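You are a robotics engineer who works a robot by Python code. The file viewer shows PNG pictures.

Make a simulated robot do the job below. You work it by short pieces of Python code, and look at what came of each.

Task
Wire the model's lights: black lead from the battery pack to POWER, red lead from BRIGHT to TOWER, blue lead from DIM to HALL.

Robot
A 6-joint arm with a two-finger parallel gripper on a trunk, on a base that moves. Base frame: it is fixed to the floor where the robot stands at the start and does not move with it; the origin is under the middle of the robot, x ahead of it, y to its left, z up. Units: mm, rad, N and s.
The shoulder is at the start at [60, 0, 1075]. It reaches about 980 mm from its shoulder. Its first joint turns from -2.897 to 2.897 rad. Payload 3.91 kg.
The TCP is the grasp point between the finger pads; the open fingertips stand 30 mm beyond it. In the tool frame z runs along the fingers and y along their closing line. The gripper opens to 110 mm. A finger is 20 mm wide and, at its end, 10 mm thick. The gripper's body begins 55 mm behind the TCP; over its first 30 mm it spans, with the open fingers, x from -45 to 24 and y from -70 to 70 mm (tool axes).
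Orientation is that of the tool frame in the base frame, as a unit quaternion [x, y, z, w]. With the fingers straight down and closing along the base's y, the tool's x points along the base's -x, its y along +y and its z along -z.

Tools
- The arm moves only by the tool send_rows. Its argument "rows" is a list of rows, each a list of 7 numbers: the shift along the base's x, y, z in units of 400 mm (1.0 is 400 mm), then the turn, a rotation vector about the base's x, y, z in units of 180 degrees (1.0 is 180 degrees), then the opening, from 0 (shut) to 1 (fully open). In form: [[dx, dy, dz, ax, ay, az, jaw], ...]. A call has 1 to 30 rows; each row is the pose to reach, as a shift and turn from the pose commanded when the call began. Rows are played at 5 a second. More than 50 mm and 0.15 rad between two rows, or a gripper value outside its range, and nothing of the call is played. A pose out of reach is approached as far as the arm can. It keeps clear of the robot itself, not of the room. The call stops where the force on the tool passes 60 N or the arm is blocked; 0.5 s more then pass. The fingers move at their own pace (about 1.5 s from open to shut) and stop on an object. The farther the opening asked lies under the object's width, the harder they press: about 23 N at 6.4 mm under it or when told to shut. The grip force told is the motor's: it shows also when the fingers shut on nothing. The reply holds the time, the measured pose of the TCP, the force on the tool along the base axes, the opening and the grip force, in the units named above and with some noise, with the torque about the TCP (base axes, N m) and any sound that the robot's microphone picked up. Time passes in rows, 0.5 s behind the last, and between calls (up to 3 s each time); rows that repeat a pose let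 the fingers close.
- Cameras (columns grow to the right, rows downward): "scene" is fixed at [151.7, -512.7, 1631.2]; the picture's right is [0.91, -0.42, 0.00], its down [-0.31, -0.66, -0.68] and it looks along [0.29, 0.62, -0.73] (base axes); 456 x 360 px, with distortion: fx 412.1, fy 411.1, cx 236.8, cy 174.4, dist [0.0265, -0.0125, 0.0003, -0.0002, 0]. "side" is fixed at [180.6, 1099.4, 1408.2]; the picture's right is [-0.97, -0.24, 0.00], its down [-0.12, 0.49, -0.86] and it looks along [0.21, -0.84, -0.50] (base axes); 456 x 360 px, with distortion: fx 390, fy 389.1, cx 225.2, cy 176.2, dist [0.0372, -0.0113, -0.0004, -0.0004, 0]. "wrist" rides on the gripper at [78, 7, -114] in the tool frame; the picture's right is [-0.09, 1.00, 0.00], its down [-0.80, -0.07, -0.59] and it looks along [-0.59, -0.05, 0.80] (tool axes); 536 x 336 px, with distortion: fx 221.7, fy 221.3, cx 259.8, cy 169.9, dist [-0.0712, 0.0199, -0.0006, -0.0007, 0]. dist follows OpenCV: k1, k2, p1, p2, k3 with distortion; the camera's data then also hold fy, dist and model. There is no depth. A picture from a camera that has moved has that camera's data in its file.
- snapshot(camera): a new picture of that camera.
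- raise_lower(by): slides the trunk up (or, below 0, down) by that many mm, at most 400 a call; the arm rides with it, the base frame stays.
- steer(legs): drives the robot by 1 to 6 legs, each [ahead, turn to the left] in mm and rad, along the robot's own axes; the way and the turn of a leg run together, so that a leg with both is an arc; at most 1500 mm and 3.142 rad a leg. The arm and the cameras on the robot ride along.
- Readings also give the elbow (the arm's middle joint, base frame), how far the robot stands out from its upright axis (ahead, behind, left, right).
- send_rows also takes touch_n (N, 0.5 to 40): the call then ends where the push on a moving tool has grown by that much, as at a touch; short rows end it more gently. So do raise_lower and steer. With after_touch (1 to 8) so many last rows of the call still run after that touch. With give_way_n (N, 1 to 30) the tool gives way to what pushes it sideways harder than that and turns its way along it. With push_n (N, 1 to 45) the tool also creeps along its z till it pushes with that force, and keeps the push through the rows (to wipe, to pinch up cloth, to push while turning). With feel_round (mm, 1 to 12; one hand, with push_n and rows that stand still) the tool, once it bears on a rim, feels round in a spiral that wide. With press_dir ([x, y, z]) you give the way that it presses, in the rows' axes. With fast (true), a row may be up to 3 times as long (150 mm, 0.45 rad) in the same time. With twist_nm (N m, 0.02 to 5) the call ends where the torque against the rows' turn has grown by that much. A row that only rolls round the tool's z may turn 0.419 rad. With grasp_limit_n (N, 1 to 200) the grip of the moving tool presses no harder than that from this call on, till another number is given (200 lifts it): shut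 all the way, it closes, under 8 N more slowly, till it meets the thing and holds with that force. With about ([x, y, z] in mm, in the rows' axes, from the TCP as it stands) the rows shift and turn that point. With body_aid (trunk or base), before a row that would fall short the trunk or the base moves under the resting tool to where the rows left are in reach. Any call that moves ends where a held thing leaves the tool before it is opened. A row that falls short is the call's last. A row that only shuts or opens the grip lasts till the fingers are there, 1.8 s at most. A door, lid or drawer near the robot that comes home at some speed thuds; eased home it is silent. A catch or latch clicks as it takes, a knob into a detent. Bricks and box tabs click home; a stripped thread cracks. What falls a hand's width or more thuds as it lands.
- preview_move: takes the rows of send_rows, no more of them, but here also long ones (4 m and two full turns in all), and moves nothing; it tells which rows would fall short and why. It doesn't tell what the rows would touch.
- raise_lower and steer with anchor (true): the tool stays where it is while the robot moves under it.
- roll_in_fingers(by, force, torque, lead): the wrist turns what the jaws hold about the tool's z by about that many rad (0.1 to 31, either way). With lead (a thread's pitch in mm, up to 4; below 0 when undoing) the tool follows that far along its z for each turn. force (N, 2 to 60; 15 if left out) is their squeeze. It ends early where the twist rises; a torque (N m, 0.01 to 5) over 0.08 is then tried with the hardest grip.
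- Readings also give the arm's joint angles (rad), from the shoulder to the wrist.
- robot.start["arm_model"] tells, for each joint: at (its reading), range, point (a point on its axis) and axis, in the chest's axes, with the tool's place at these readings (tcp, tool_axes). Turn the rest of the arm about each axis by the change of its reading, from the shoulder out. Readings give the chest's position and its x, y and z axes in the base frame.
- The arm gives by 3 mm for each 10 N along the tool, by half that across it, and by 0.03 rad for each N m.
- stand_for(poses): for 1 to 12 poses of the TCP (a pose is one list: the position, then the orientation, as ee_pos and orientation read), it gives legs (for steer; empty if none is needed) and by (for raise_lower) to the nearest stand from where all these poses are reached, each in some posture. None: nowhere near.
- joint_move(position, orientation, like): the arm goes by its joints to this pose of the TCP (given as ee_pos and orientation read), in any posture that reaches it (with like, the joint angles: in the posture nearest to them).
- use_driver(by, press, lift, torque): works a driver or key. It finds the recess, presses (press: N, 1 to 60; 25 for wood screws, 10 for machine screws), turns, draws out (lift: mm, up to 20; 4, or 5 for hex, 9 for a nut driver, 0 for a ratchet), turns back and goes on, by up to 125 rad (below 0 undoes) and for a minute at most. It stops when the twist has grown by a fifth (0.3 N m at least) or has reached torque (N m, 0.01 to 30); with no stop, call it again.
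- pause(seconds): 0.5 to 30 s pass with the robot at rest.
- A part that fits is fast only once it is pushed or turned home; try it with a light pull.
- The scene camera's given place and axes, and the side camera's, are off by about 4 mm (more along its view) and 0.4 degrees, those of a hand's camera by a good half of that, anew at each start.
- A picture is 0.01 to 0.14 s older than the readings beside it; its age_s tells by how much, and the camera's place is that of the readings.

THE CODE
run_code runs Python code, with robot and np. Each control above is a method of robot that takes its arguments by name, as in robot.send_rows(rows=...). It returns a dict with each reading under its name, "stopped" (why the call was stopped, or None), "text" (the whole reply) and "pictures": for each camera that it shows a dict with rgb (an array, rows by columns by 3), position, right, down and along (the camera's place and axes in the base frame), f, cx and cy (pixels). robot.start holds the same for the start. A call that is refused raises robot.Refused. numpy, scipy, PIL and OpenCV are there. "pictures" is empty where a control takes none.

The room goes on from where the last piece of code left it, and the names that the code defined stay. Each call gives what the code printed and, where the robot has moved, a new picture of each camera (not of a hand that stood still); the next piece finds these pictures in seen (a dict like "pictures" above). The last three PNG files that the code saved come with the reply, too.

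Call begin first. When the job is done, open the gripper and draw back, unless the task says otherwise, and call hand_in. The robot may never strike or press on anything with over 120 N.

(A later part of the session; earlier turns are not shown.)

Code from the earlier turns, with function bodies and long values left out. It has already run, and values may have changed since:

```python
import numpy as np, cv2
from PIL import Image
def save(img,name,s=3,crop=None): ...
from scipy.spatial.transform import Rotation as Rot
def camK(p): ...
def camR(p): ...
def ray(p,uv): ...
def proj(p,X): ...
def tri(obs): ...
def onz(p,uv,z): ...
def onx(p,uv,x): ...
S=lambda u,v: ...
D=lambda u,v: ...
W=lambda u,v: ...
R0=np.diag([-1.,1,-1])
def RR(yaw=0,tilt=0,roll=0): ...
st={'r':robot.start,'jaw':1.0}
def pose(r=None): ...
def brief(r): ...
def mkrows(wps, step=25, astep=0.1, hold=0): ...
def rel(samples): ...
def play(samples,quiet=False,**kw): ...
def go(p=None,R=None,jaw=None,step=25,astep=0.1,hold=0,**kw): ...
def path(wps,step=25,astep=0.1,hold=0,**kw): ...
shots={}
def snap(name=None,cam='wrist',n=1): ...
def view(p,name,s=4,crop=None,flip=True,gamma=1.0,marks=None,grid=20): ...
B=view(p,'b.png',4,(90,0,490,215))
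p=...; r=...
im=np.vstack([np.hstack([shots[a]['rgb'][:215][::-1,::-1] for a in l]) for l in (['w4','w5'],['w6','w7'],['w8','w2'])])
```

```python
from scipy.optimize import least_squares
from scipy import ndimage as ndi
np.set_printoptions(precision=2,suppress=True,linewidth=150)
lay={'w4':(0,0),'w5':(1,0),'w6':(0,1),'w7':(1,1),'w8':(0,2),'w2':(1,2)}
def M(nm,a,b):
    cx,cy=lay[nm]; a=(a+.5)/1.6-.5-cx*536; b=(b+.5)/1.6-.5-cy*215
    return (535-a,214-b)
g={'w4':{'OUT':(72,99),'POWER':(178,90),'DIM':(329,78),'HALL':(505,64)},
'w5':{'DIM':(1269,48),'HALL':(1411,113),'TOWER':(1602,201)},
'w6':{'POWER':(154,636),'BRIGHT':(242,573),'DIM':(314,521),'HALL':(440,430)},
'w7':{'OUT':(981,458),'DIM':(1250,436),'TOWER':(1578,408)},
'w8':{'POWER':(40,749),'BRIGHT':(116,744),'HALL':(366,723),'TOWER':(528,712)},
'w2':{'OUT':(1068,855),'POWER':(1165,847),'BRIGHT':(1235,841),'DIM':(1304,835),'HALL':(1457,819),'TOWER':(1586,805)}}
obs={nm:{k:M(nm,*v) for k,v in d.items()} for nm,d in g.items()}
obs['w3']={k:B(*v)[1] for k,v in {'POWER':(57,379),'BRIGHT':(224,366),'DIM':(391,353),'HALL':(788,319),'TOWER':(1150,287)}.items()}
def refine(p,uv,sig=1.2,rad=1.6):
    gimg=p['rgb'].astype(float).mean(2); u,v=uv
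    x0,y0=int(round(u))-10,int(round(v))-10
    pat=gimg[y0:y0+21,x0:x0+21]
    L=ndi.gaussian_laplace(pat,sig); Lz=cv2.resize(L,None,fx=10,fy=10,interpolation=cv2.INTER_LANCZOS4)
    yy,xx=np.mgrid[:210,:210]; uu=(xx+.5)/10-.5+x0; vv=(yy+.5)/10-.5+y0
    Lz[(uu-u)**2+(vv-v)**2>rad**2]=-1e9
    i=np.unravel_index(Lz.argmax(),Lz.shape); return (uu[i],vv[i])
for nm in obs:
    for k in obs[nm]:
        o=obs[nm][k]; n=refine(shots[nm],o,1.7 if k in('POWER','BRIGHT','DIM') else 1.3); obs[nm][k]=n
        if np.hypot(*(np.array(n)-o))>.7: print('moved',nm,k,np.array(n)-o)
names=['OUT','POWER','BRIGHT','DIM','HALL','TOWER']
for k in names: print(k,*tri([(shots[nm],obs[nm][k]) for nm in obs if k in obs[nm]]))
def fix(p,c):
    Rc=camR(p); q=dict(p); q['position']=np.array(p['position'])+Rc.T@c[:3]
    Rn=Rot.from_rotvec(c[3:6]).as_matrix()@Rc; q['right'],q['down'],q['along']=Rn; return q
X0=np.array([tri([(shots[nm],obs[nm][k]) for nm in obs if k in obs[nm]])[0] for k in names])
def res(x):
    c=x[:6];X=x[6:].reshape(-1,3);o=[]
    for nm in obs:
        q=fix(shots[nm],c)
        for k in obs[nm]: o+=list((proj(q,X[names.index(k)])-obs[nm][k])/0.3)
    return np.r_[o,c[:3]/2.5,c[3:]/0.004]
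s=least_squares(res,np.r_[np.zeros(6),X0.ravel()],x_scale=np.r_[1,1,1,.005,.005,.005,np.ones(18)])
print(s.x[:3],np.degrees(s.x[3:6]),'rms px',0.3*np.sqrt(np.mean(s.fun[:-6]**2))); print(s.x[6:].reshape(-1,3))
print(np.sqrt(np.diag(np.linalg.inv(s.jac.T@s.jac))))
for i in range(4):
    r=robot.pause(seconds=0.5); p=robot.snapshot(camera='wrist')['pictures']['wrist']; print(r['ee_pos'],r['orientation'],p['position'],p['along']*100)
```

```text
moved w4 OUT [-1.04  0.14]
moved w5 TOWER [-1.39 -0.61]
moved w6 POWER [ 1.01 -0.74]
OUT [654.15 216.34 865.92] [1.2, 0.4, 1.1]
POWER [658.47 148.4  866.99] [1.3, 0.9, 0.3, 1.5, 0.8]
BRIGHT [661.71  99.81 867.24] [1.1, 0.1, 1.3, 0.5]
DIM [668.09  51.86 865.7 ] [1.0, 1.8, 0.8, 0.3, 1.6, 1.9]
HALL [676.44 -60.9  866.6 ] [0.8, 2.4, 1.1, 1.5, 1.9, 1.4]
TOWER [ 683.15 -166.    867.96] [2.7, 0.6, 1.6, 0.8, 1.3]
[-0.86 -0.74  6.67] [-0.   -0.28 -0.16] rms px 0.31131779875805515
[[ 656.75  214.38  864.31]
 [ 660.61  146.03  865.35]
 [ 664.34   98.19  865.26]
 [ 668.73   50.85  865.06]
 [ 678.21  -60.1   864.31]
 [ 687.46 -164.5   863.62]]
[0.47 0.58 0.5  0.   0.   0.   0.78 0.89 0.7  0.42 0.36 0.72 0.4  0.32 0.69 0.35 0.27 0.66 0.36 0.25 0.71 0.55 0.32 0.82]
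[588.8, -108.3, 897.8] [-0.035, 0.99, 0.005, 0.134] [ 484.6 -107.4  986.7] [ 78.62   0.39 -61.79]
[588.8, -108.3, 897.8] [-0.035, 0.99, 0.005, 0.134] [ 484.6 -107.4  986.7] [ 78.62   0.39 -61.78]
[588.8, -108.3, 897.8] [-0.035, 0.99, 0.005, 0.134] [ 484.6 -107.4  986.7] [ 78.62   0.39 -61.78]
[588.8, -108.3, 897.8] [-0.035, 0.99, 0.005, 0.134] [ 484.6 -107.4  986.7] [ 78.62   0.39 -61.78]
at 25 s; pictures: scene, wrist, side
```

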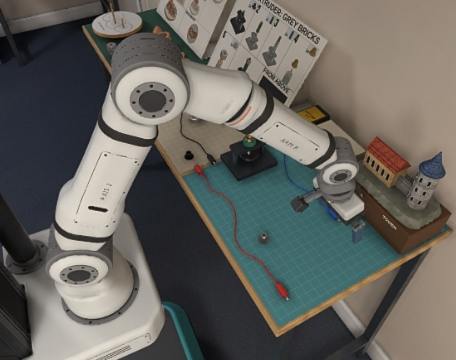

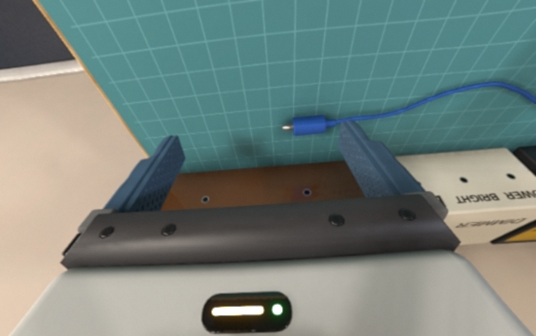

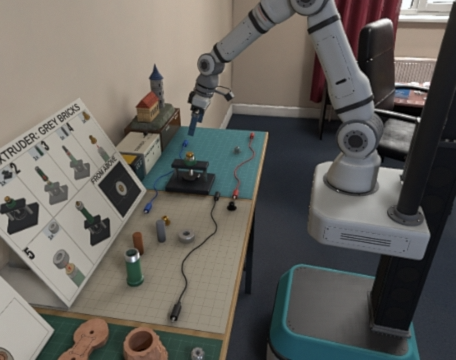

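```python
cal=s.x[:6].copy()
def ortho(p,z,x0,x1,y0,y1,ppm=2,c=None):
    q=fix(p,cal if c is None else c)
    xs=x1-(np.arange(int((x1-x0)*ppm)))/ppm; ys=y1-(np.arange(int((y1-y0)*ppm)))/ppm
    XX,YY=np.meshgrid(xs,ys,indexing='ij'); X=np.c_[XX.ravel(),YY.ravel(),np.full(XX.size,z)]
    Y=(X-q['position'])@camR(q).T; K,d=camK(q)
    xn,yn=Y[:,0]/Y[:,2],Y[:,1]/Y[:,2]; r2=xn*xn+yn*yn; kk=1+d[0]*r2+d[1]*r2*r2
    u=K[0,0]*(xn*kk+2*d[2]*xn*yn+d[3]*(r2+2*xn*xn))+K[0,2]; v=K[1,1]*(yn*kk+d[2]*(r2+2*yn*yn)+2*d[3]*xn*yn)+K[1,2]
    u[Y[:,2]<1]=-99
    return cv2.remap(p['rgb'],u.reshape(XX.shape).astype(np.float32),v.reshape(XX.shape).astype(np.float32),cv2.INTER_CUBIC)
ims=[ortho(shots[n],825,480,700,-220,200,2) for n in ['w3','w4','w5','w6','w7','w8']]
save(np.vstack([np.hstack(ims[i:i+2]) for i in (0,2,4)]),'a.png',1)
```

```text
at 25 s; pictures: a.png
```

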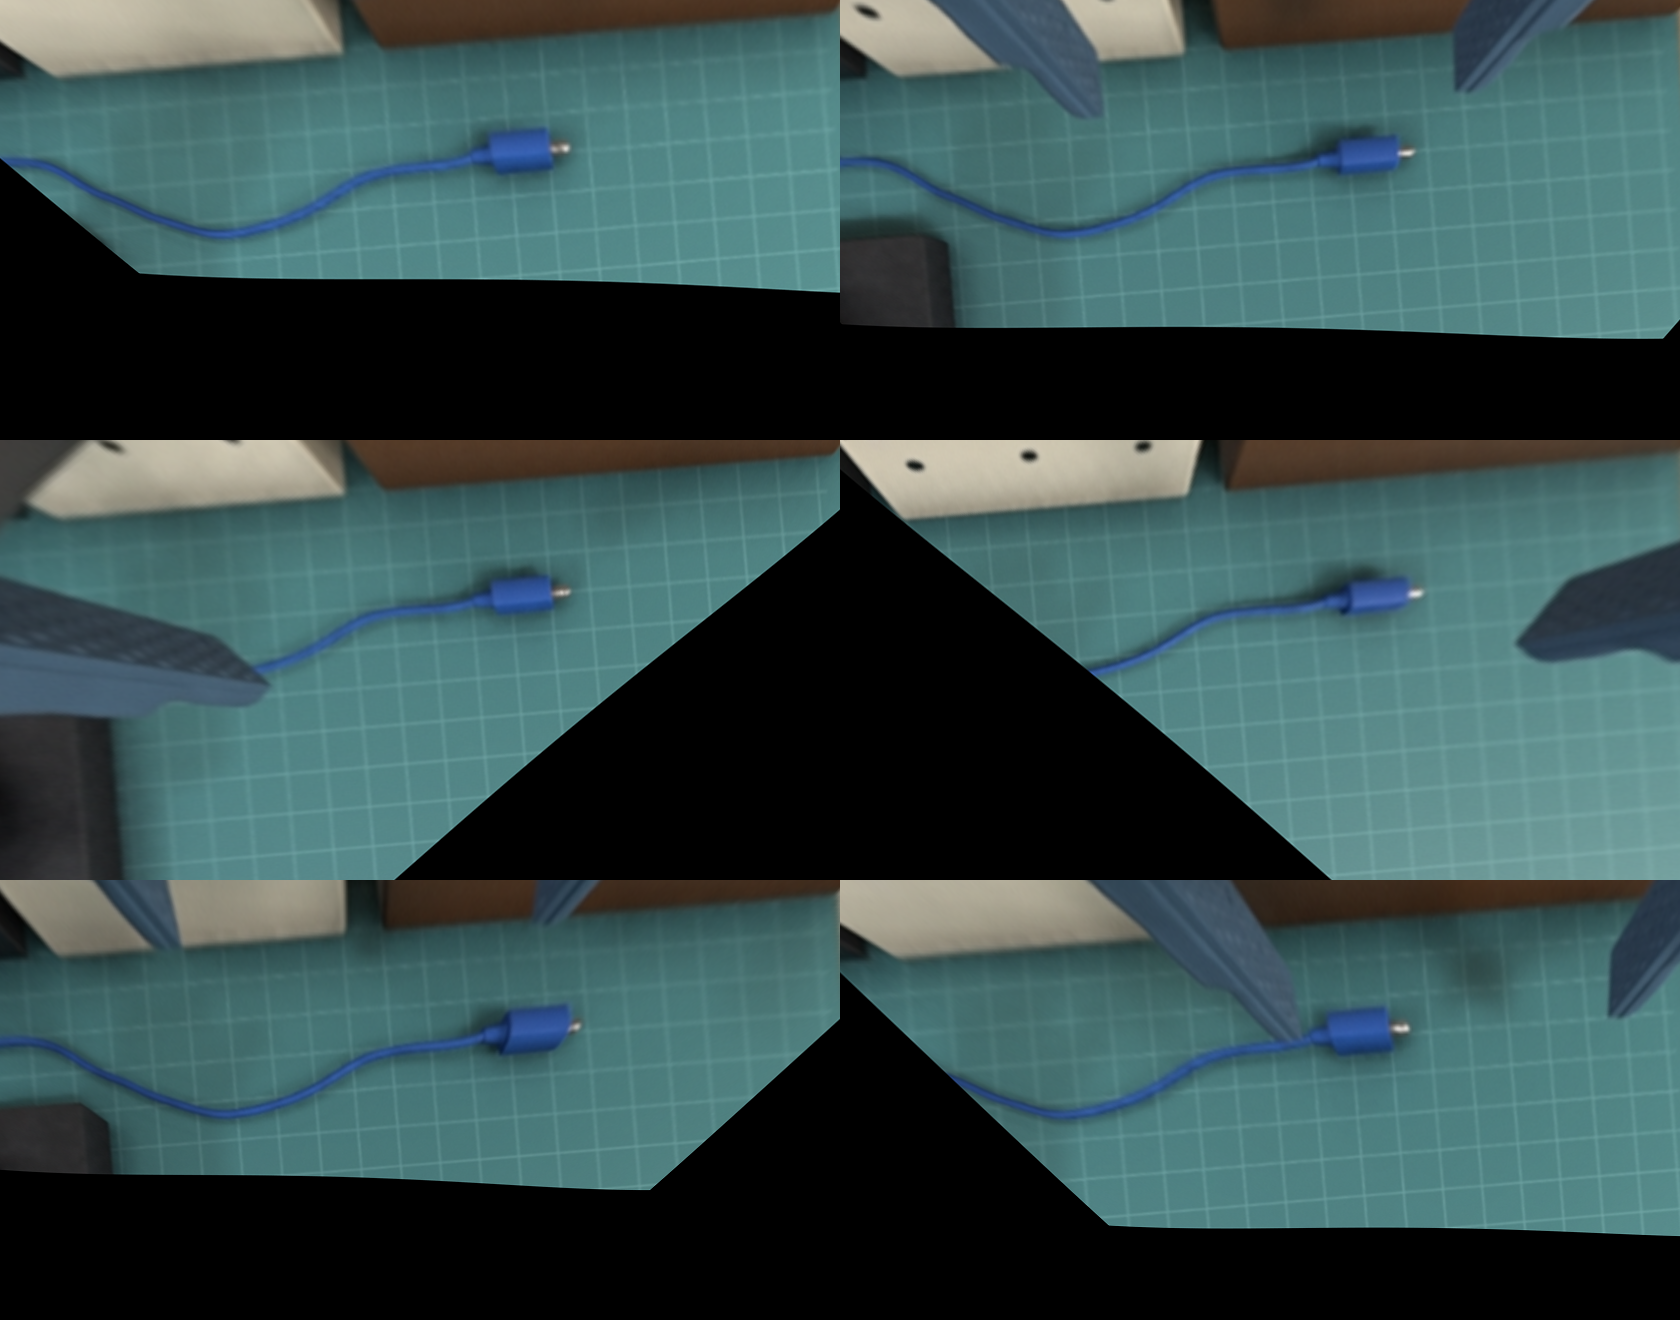

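```python
def sample(q,X,img):
    Y=(X-q['position'])@camR(q).T; K,d=camK(q)
    xn,yn=Y[...,0]/Y[...,2],Y[...,1]/Y[...,2]; r2=xn*xn+yn*yn; kk=1+d[0]*r2+d[1]*r2*r2
    u=K[0,0]*(xn*kk+2*d[2]*xn*yn+d[3]*(r2+2*xn*xn))+K[0,2]; v=K[1,1]*(yn*kk+d[2]*(r2+2*yn*yn)+2*d[3]*xn*yn)+K[1,2]
    u[Y[...,2]<1]=-99
    return cv2.remap(img,u.astype(np.float32),v.astype(np.float32),cv2.INTER_CUBIC),u,v
def G(gp,a,b):
    x0,y0,z0,th,pit=gp; c_,s_=np.cos(th),np.sin(th)
    return np.stack([x0+pit*(a*c_-b*s_),y0+pit*(a*s_+b*c_),z0+0*a],-1)
gp=np.array([600,0,825,np.radians(4.7),20.])
# phase
q=fix(shots['w4'],cal); aa,bb=np.meshgrid(np.arange(-2.5,0,.02),np.arange(-8,-2,.02),indexing='ij')
im,_,_=sample(q,G(gp,aa,bb),shots['w4']['rgb'].astype(np.float32).mean(2)); im-=ndi.gaussian_filter(im,15)
pa=np.angle((im*np.exp(2j*np.pi*aa)).sum())/2/np.pi; pb=np.angle((im*np.exp(2j*np.pi*bb)).sum())/2/np.pi
gp[:2]=G(gp,np.array(pa),np.array(pb))[:2]; print(gp)
def gridobs(p,c,gp):
    q=fix(p,c); out=[]; t=np.arange(-.35,.351,.0125); da,db=np.meshgrid(t,t,indexing='ij'); img=p['rgb'].astype(np.float32)
    for i in range(-10,4):
        for j in range(-11,11):
            X=G(gp,i+da,j+db); im,u,v=sample(q,X,img)
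            if u.min()<3 or u.max()>532 or v.min()<3 or v.max()>200: continue
            r_,g_,b_=im[...,0],im[...,1],im[...,2]
            if not((g_>r_*1.15)&(np.abs(g_-b_)<14)).all(): continue
            gi=im.mean(2); ok=True; d=[]
            for ax in (1,0):
                pr=gi.mean(ax); pr=pr-np.polyval(np.polyfit(t,pr,1),t); pr=ndi.gaussian_filter1d(pr,2); k=pr.argmax()
                if abs(t[k])>.16 or pr[k]<2.0: ok=False;break
                w=np.clip(pr-pr[k]*.4,0,None)*(np.abs(t-t[k])<.15); d.append((w*t).sum()/w.sum())
            if ok: out.append((i,j,*proj(q,G(gp,np.array(i+d[0]),np.array(j+d[1])))))
    return np.array(out)
gob={n:gridobs(shots[n],cal,gp) for n in ['w1','w2','w3','w4','w5','w6','w7','w8']}
print({n:len(v) for n,v in gob.items()})
def fix(p,c):
    Rc=camR(p); q=dict(p); q['position']=np.array(p['position'])+Rc.T@c[:3]
    Rn=Rot.from_rotvec(c[3:6]).as_matrix()@Rc; q['right'],q['down'],q['along']=Rn
    if len(c)>6: q['f']=p['f']*(1+c[6]); q['fy']=p['fy']*(1+c[6]); q['cx']=p['cx']+c[7]; q['cy']=p['cy']+c[8]
    return q
def res2(x,det=False):
    c=x[:9];gp=x[9:14];X=x[14:].reshape(-1,3);o=[]
    for nm in obs:
        q=fix(shots[nm],c)
        for k in obs[nm]: o+=list((proj(q,X[names.index(k)])-obs[nm][k])/0.3)
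    for nm,v in gob.items():
        if len(v)<2: continue
        e=proj(fix(shots[nm],c),G(gp,v[:,0],v[:,1]))-v[:,2:]; o+=list(e.ravel()/0.6)
        if det: print(nm,e.mean(0),e.std(0))
    return np.r_[o,c[:3]/3,c[3:6]/0.004,c[6]/0.01,c[7:9]/1.5]
s2=least_squares(res2,np.r_[cal,0,0,0,gp,s.x[6:]],x_scale='jac',loss='soft_l1')
res2(s2.x,True); x=s2.x; print(x[:3],np.degrees(x[3:6]),x[6]*100,x[7:9],x[9:12],np.degrees(x[12]),x[13]); print(x[14:].reshape(-1,3))
print(np.sqrt(np.diag(np.linalg.inv(s2.jac.T@s2.jac))))
```

```text
[598.     4.87 825.     0.08  20.  ]
{'w1': 192, 'w2': 77, 'w3': 83, 'w4': 105, 'w5': 87, 'w6': 128, 'w7': 82, 'w8': 88}
w1 [-0.06  0.12] [0.12 0.11]
w2 [ 0.38 -0.19] [0.36 0.14]
w3 [-0.19 -0.39] [0.1  0.09]
w4 [-0.62  0.02] [0.28 0.25]
w5 [0.59 0.05] [0.2  0.13]
w6 [ 0.19 -0.18] [0.3  0.15]
w7 [-0.11 -0.01] [0.38 0.23]
w8 [-0.04  0.47] [0.29 0.11]
[-0.49 -1.05  6.13] [ 0.15  0.   -0.07] 0.38991248748911783 [-0.56  1.38] [597.29   2.7  823.1 ] 4.6760760052421375 19.884307958093263
[[ 656.01  213.05  863.22]
 [ 661.01  146.13  863.17]
 [ 664.6    98.16  863.21]
 [ 668.64   50.77  863.56]
 [ 677.67  -60.26  863.32]
 [ 687.05 -165.04  862.8 ]]
[0.14 0.22 0.26 0.   0.   0.   0.   0.15 0.32 0.1  0.07 0.2  0.   0.01 0.68 0.82 0.6  0.42 0.4  0.5  0.43 0.34 0.5  0.5  0.26 0.47 0.44 0.2  0.5
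 1.08 0.93 0.76]
at 25 s; pictures: none, as the robot has not moved
```

```python
cal=s2.x[:9].copy(); SOCK={k:s2.x[14:].reshape(-1,3)[i] for i,k in enumerate(names)}; ZT=823.1; YAW=4.7
F=lambda p:fix(p,cal)
def tw(obs): return tri([(F(p),uv) for p,uv in obs])
r=go([520,0,1020],RR(4,0),hold=1)
p1=snap('s1','scene',2); p2=snap('d1','side',2); w=snap('w9',n=2)
save(p1['rgb'],'a.png',6,(230,60,400,230)); save(p2['rgb'],'b.png',6,(130,10,300,180))
# fingertip check
tp,tR=w['tp'],w['tR']
mk=[proj(F(w),tp+tR@np.array(v)) for v in [(10,55,30),(-10,55,30),(10,-55,30),(-10,-55,30),(10,65,30),(10,-65,30),(24,70,-55),(24,-70,-55)]]
view(w,'c.png',4,(50,100,480,280),marks=mk)
```

```text
t 26.7 pos [ 520.9   -1.2 1019.7] F [-0.6, -0.3, -0.3] M [-0.02, -0.01, 0.02] w 110.2 gf 0.1 stop None q [0.0, 0.17, 0.0, 1.83, 0.0, 1.14, -0.07]
   > joints allow a turn about the tool's z of: [2.967, -2.793]
at 27 s; pictures: scene, wrist, side, a.png, b.png, c.png
```

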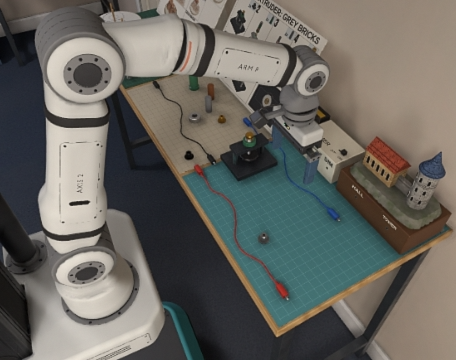

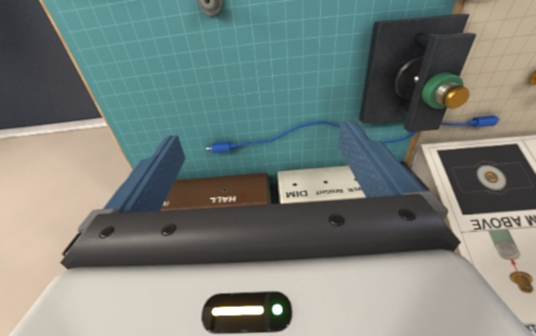

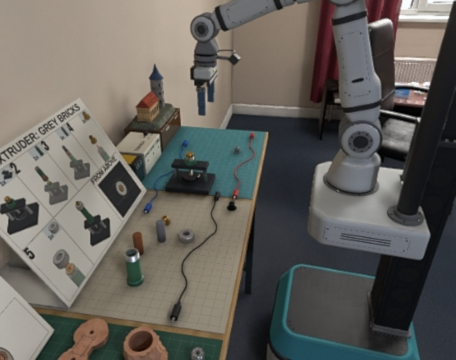

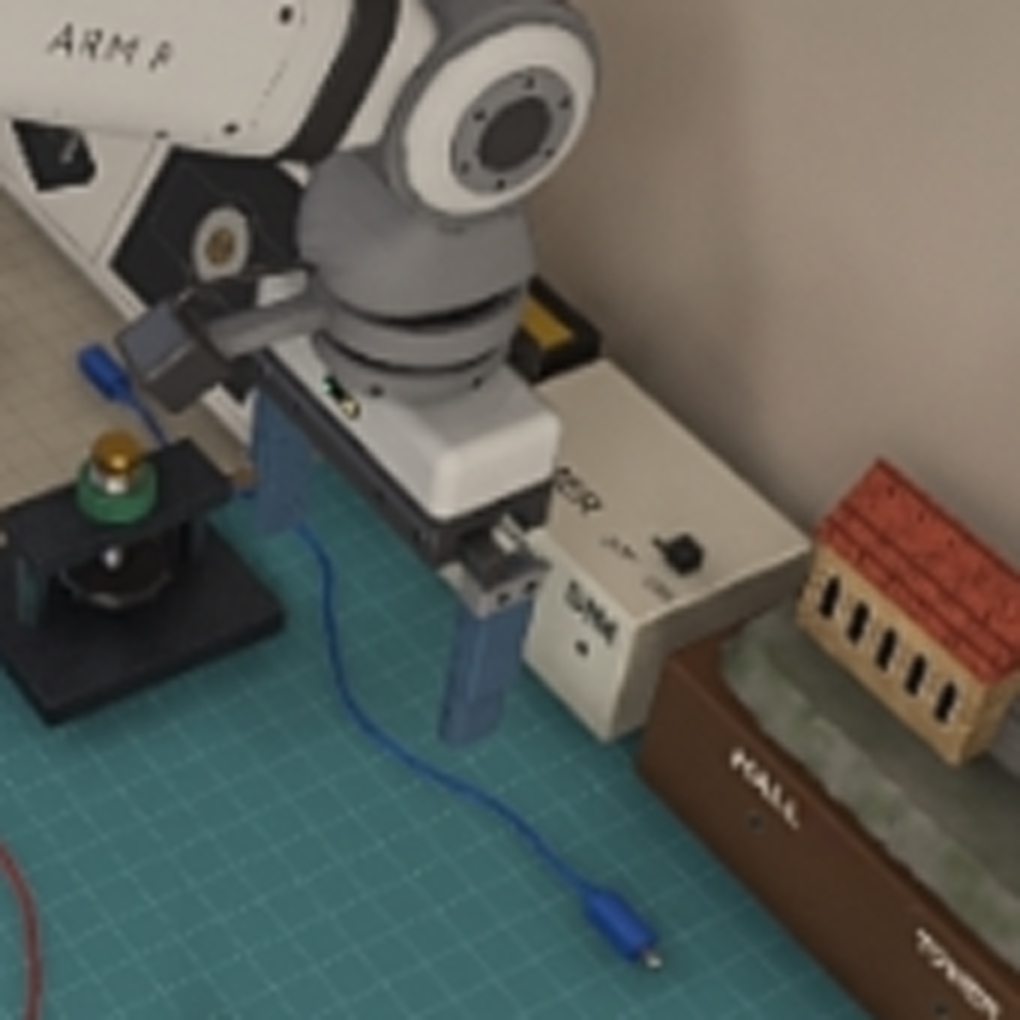

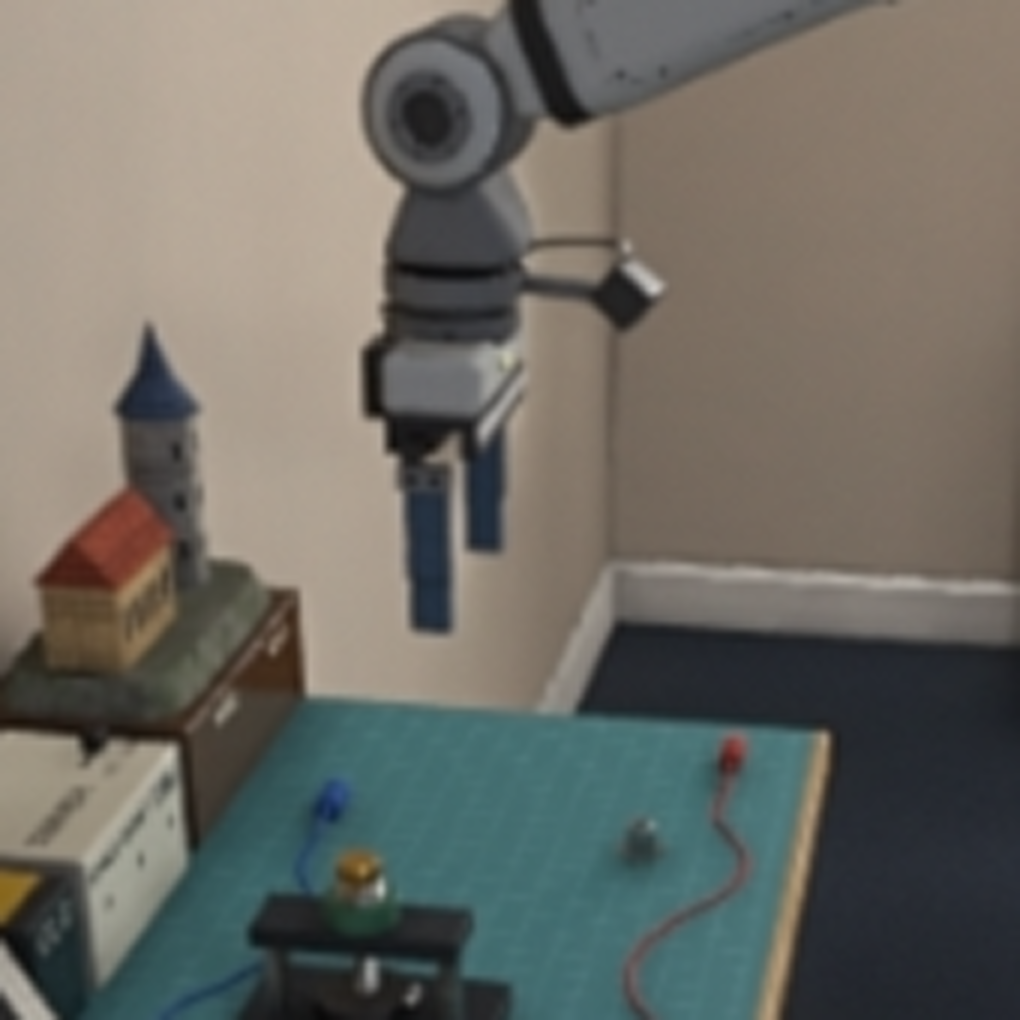

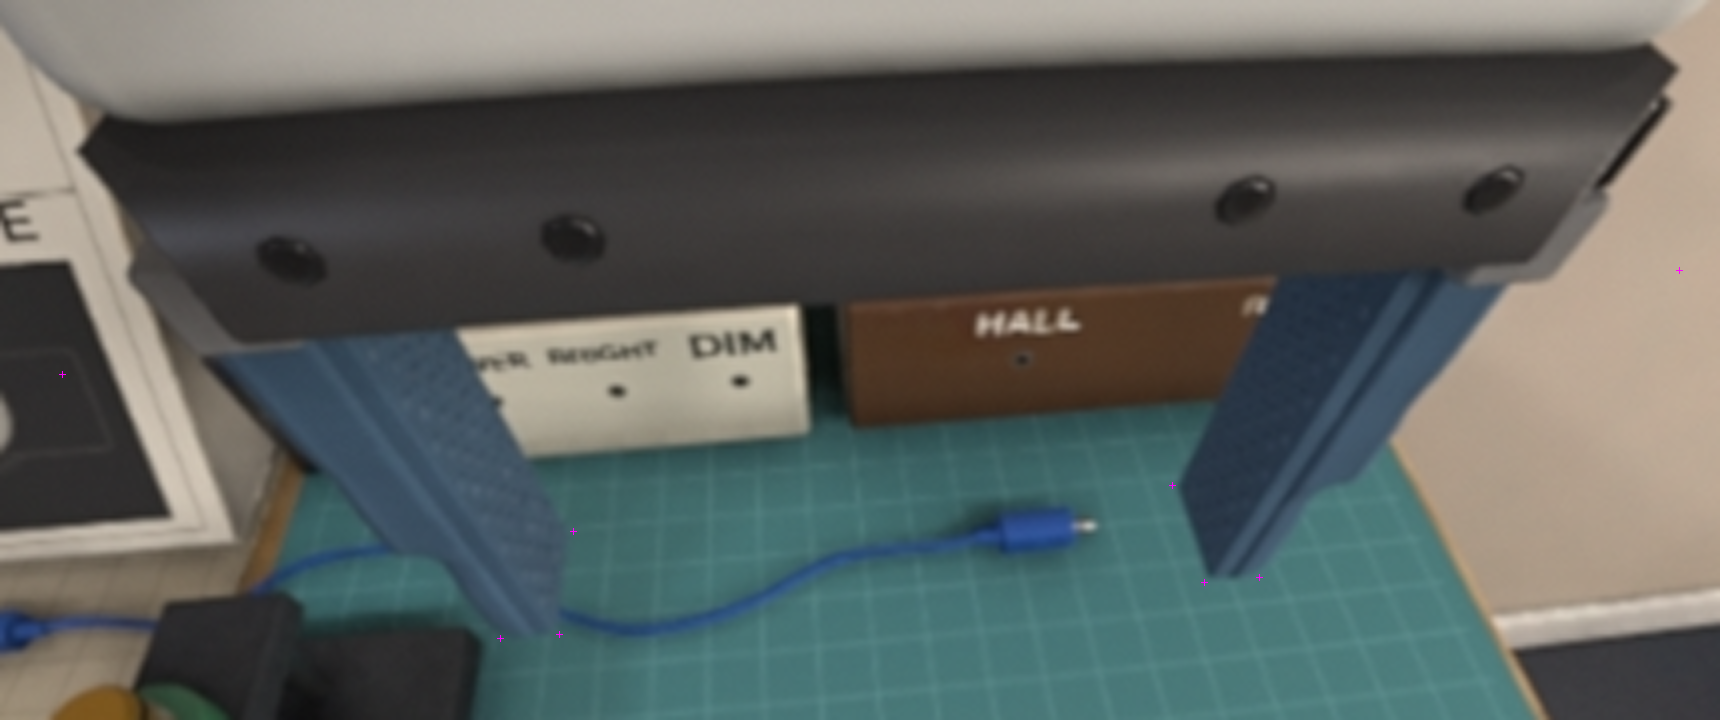

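```python
for nm,pp,R in [('v1',[540,210,1030],RR(4,5)),('v2',[520,400,1030],RR(4,0)),('v3',[400,580,1000],RR(4,-8)),('v4',[400,260,1000],RR(4,-8)),('v5',[400,-60,1000],RR(4,-8))]:
    r=go(pp,R,step=30,hold=1); p=snap(nm,n=1)
A=view(shots['v1'],'a.png',3.2,(0,0,536,215)); B=view(shots['v2'],'b.png',3.2,(0,0,536,215))
def ortho2(n,z,x0,x1,y0,y1,ppm):
    p=shots[n] if isinstance(n,str) else n
    xs=x1-(np.arange(int((x1-x0)*ppm)))/ppm; ys=y1-(np.arange(int((y1-y0)*ppm)))/ppm
    XX,YY=np.meshgrid(xs,ys,indexing='ij'); im,u,v=sample(F(p),np.stack([XX,YY,np.full(XX.shape,z)],-1),p['rgb']); return im
def axes(im,x0,x1,y0,y1,ppm,stp=50):
    im=np.ascontiguousarray(im)
    for x in range(int(np.ceil(x0/stp))*stp,int(x1),stp):
        cv2.putText(im,str(x),(2,int((x1-x)*ppm)+4),0,.45,(255,255,0),1)
        for y in range(int(np.ceil(y0/stp))*stp,int(y1),stp): cv2.drawMarker(im,(int(round((y1-y)*ppm)),int(round((x1-x)*ppm))),(255,255,0),cv2.MARKER_CROSS,5,1)
    for y in range(int(np.ceil(y0/stp))*stp,int(y1),stp): cv2.putText(im,str(y),(int((y1-y)*ppm)-14,im.shape[0]-4),0,.45,(255,255,0),1)
    return im
im=np.hstack([ortho2('v3',830,300,660,420,720,1.6),ortho2('v4',830,300,660,100,420,1.6),ortho2('v5',830,300,660,-260,100,1.6)])
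Image.fromarray(axes(im,300,660,-260,720,1.6)).save('c.png')
```

```text
t 28.9 pos [ 540.1  212.5 1030.2] F [0.1, 0.5, 0.6] M [-0.03, -0.01, 0.0] w 110.2 gf 0.0 stop None q [-0.43, 0.28, 0.0, 1.65, -0.04, 1.13, 0.38]
   > joints allow a turn about the tool's z of: [2.618, -3.316]
t 30.9 pos [ 520.5  401.7 1030. ] F [0.0, 0.4, -0.4] M [0.0, -0.02, -0.04] w 110.2 gf 0.0 stop None q [-0.72, 0.55, 0.0, 1.24, -0.0, 1.35, 0.65]
   > joints allow a turn about the tool's z of: [2.269, -3.665]
t 32.9 pos [398.8 580.9 998.7] F [0.2, 0.3, 0.5] M [0.0, 0.02, 0.04] w 110.2 gf 0.0 stop None q [-1.01, 0.81, 0.0, 0.87, 0.11, 1.54, 0.94]
   > joints allow a turn about the tool's z of: [1.92, -3.84]
t 35.7 pos [398.5 260.  999.5] F [0.1, -0.5, -0.1] M [0.01, 0.0, -0.01] w 110.2 gf 0.1 stop None q [-0.62, 0.17, 0.0, 1.89, 0.08, 1.2, 0.52]
   > joints allow a turn about the tool's z of: [2.443, -3.491]
t 38.3 pos [ 399.1  -61.9 1001. ] F [0.3, 0.3, -0.7] M [-0.03, -0.03, -0.01] w 110.2 gf 0.0 stop None q [0.16, -0.01, 0.0, 2.1, -0.03, 1.18, -0.22]
   > joints allow a turn about the tool's z of: [3.142, -2.793]
at 38 s; pictures: scene, wrist, side, a.png, b.png, c.png
```

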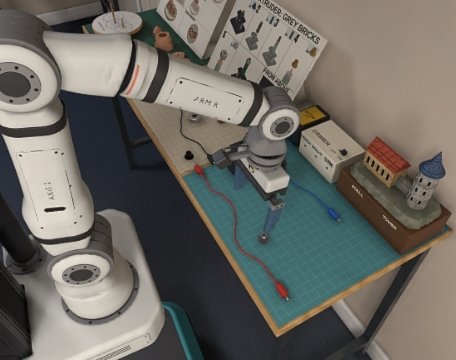

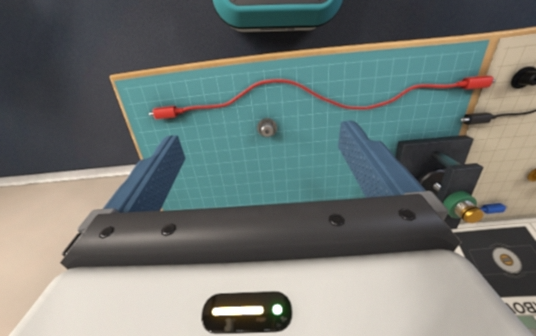

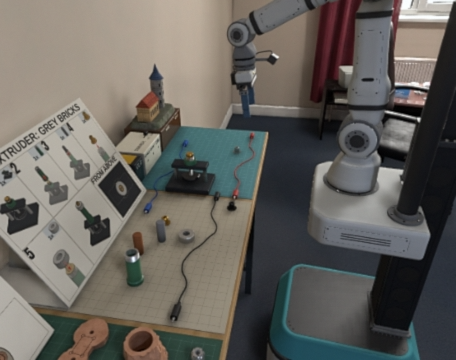

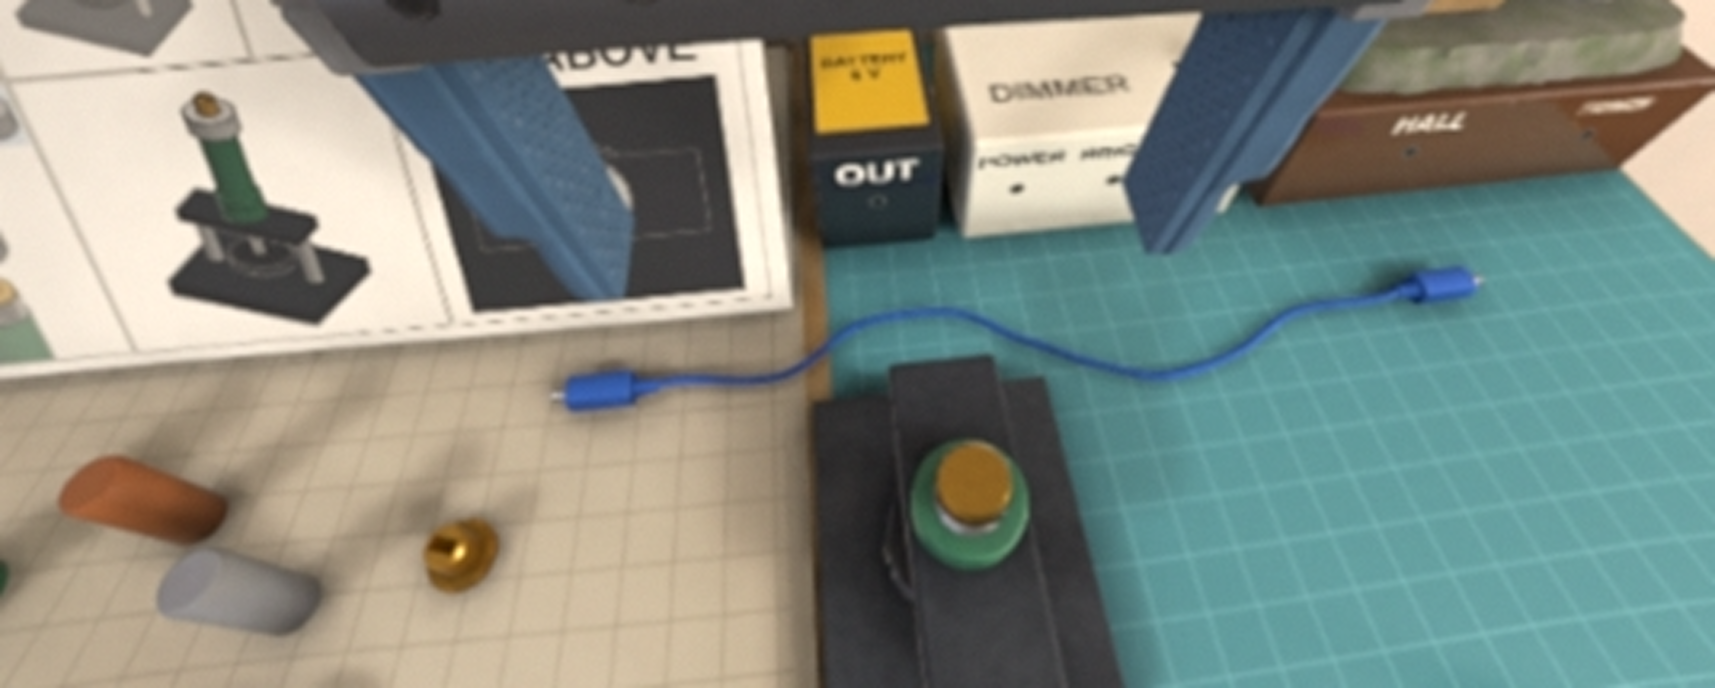

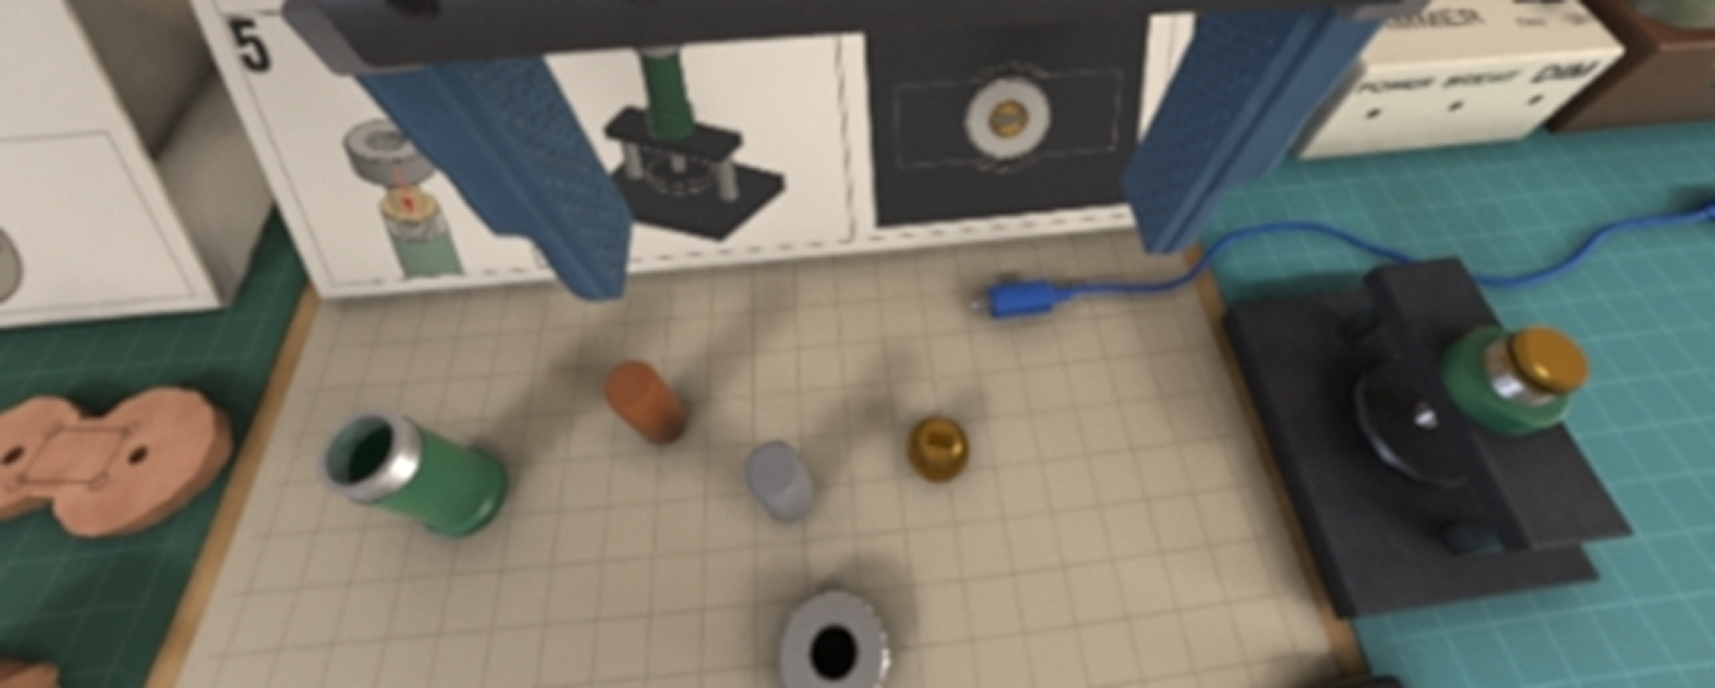

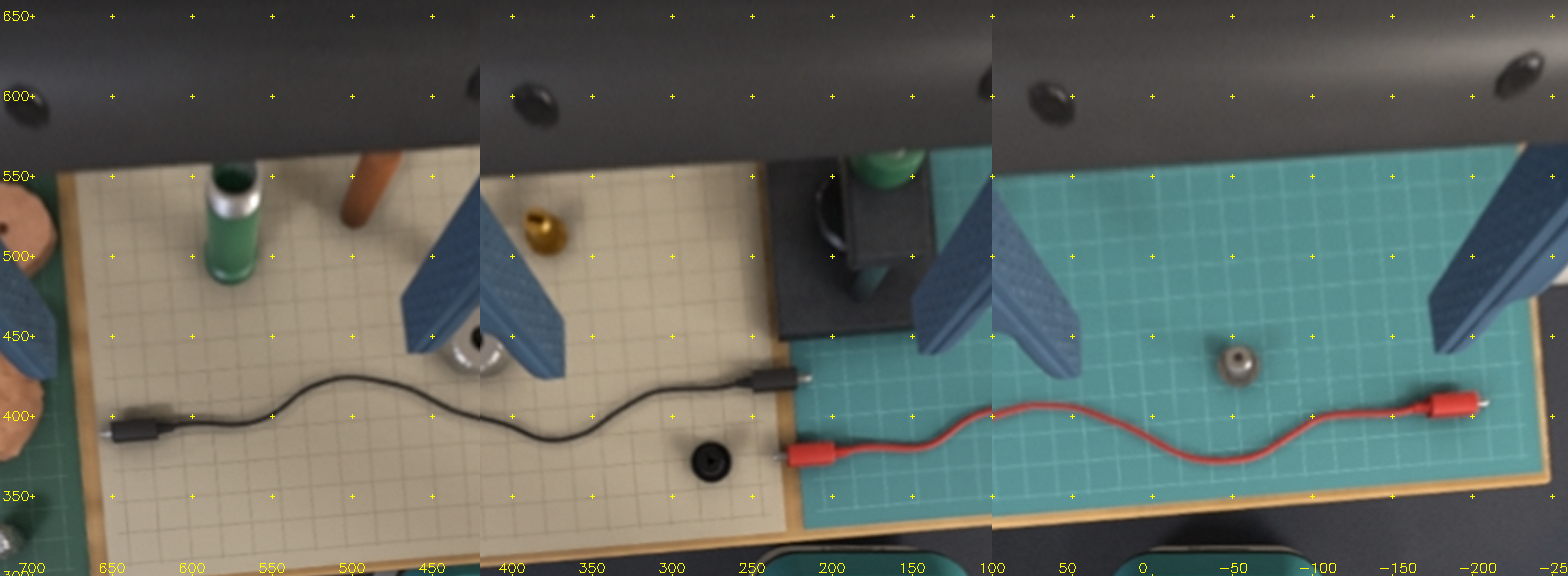

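```python
print('cap',*tw([A(972,482),B(1548,358)]))
print('plate far L',*tw([A(892,368),B(1374,267)])); print('plate far R',*tw([A(993,357),B(1456,260)]))
print('base far L',*tw([A(817,403),B(1236,308)]))
for nm,o,z in [('plate near L',B(1530,546),888),('plate near R',B(1631,532),888),('base near L',B(1350,614),837),('base near R',B(1599,578),837),('base far R',A(1045,379),837),('board corner',A(792,306),830),('orange',B(630,380),873),('grey',B(772,470),873),('green',B(362,455),900),('nozzle',B(938,450),830),('ring',B(833,650),838)]:
    print(nm,onz(F(o[0]),o[1],z))
print('blueL body ends',*tw([A(567,393),B(990,301)]),*tw([A(634,388),B(1054,297)]))
print('bat top front L,R',onz(F(A(0,0)[0]),A(812,163)[1],893),onz(F(A(0,0)[0]),A(942,155)[1],893))
# blue right plug from several views
ims=[]
for n in ['w2','w3','w4','w5','w8','w9']:
    ims.append(axes(ortho2(n,830.5,595,640,-95,-20,7),595,640,-95,-20,7,10))
Image.fromarray(np.vstack([np.hstack(ims[:3]),np.hstack(ims[3:])])).save('a.png')
```

```text
cap [513.35 190.82 921.68] [0.0, 0.0]
plate far L [561.07 211.57 891.94] [0.2, 0.2]
plate far R [563.79 175.44 891.15] [0.3, 0.3]
base far L [569.61 242.67 837.77] [0.5, 0.5]
plate near L [464.37 199.08 888.  ]
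plate near R [467.   163.63 888.  ]
base near L [450.05 236.18 837.  ]
base near R [457.04 136.65 837.  ]
base far R [577.81 145.49 837.  ]
board corner [620.15 256.81 830.  ]
orange [531.73 498.26 873.  ]
grey [499.35 442.81 873.  ]
green [498.59 572.75 900.  ]
nozzle [514.58 381.36 830.  ]
ring [446.25 422.95 838.  ]
blueL body ends [578.88 353.2  831.48] [0.1, 0.1] [580.11 323.49 832.15] [0.3, 0.3]
bat top front L,R [655.12 243.36 893.  ] [657.8  186.34 893.  ]
at 38 s; pictures: a.png
```

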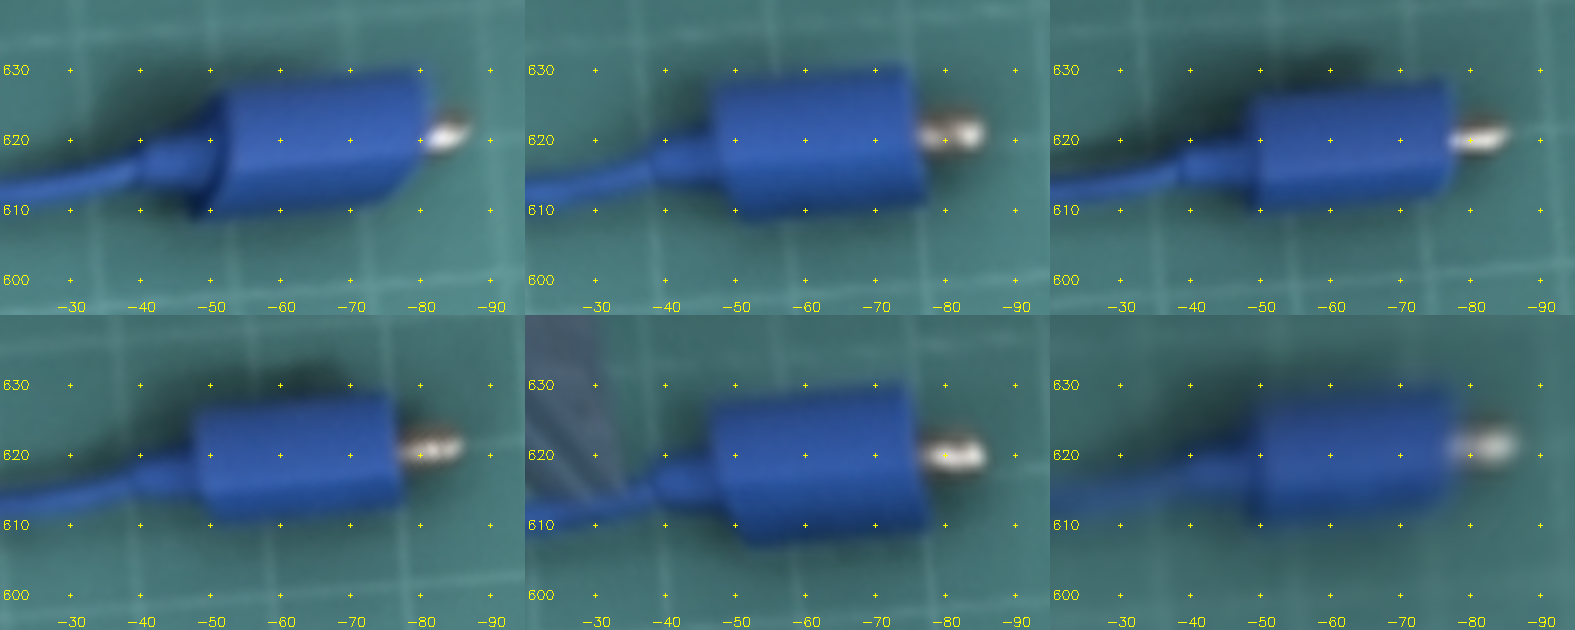

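```python
r=robot.raise_lower(by=120,anchor=True); st['r']=r; brief(r); st['cp'],st['cR']=pose(r); print(r['chest position'])
r=path([([530,20,940],RR(YAW,0),0.3),([530,20,866],None,None)],hold=2)
pw=snap('t0')
r=go([530,20,848],step=1.5,touch_n=2.0)
r=robot.pause(seconds=0.6); st['r']=r; brief(r); print(r['orientation'])
st['cp'],st['cR']=pose(r)
r=go([530,20,950],RR(YAW,0))
view(pw,'a.png',5,(130,60,400,215))
```

```text
t 40.7 pos [398.7 -61.7 998.9] F [-1.2, 1.0, -0.1] M [-0.02, -0.02, 0.01] w 110.2 gf 0.0 stop None q [0.16, 0.17, 0.0, 2.27, -0.04, 0.83, -0.2]
[-0.5, 0.5, 1075.4]
t 43.3 pos [531.2  20.8 867.2] F [-0.7, 0.9, 0.8] M [-0.01, 0.01, -0.03] w 32.8 gf 0.0 stop None q [-0.04, 0.62, 0.0, 2.03, -0.0, 0.49, -0.04]
   > mean force: [0.26, 0.48, -0.53]
   > joints allow a turn about the tool's z of: [2.967, -2.967]
t 46.3 pos [530.3  20.5 851.5] F [-0.5, 0.4, 1.4] M [0.04, 0.02, 0.02] w 32.7 gf 0.1 stop stopped in row 12: the force on the tool changed by as much as was asked; the commanded pose now lies on the row's line, as far along as the tool got q [-0.04, 0.65, 0.0, 2.03, -0.0, 0.46, -0.04]
   > joints allow a turn about the tool's z of: [2.967, -2.967]
   > stopped in row 12: the force on the tool changed by as much as was asked; the commanded pose now lies on the row's line, as far along as the tool got
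t 46.9 pos [530.3  20.5 851.5] F [0.6, 0.3, 0.8] M [0.0, 0.02, -0.04] w 32.7 gf 0.1 stop None q [-0.04, 0.65, 0.0, 2.03, -0.0, 0.46, -0.04]
   > mean force: [0.14, 0.13, 0.88]
[-0.043, 0.999, -0.001, 0.001]
t 48.2 pos [530.2  22.8 951. ] F [-0.7, 0.2, 0.0] M [0.0, -0.01, -0.01] w 32.8 gf 0.1 stop None q [-0.05, 0.45, 0.0, 2.01, -0.0, 0.68, -0.04]
   > joints allow a turn about the tool's z of: [2.967, -2.967]
at 48 s; pictures: scene, wrist, side, a.png
```

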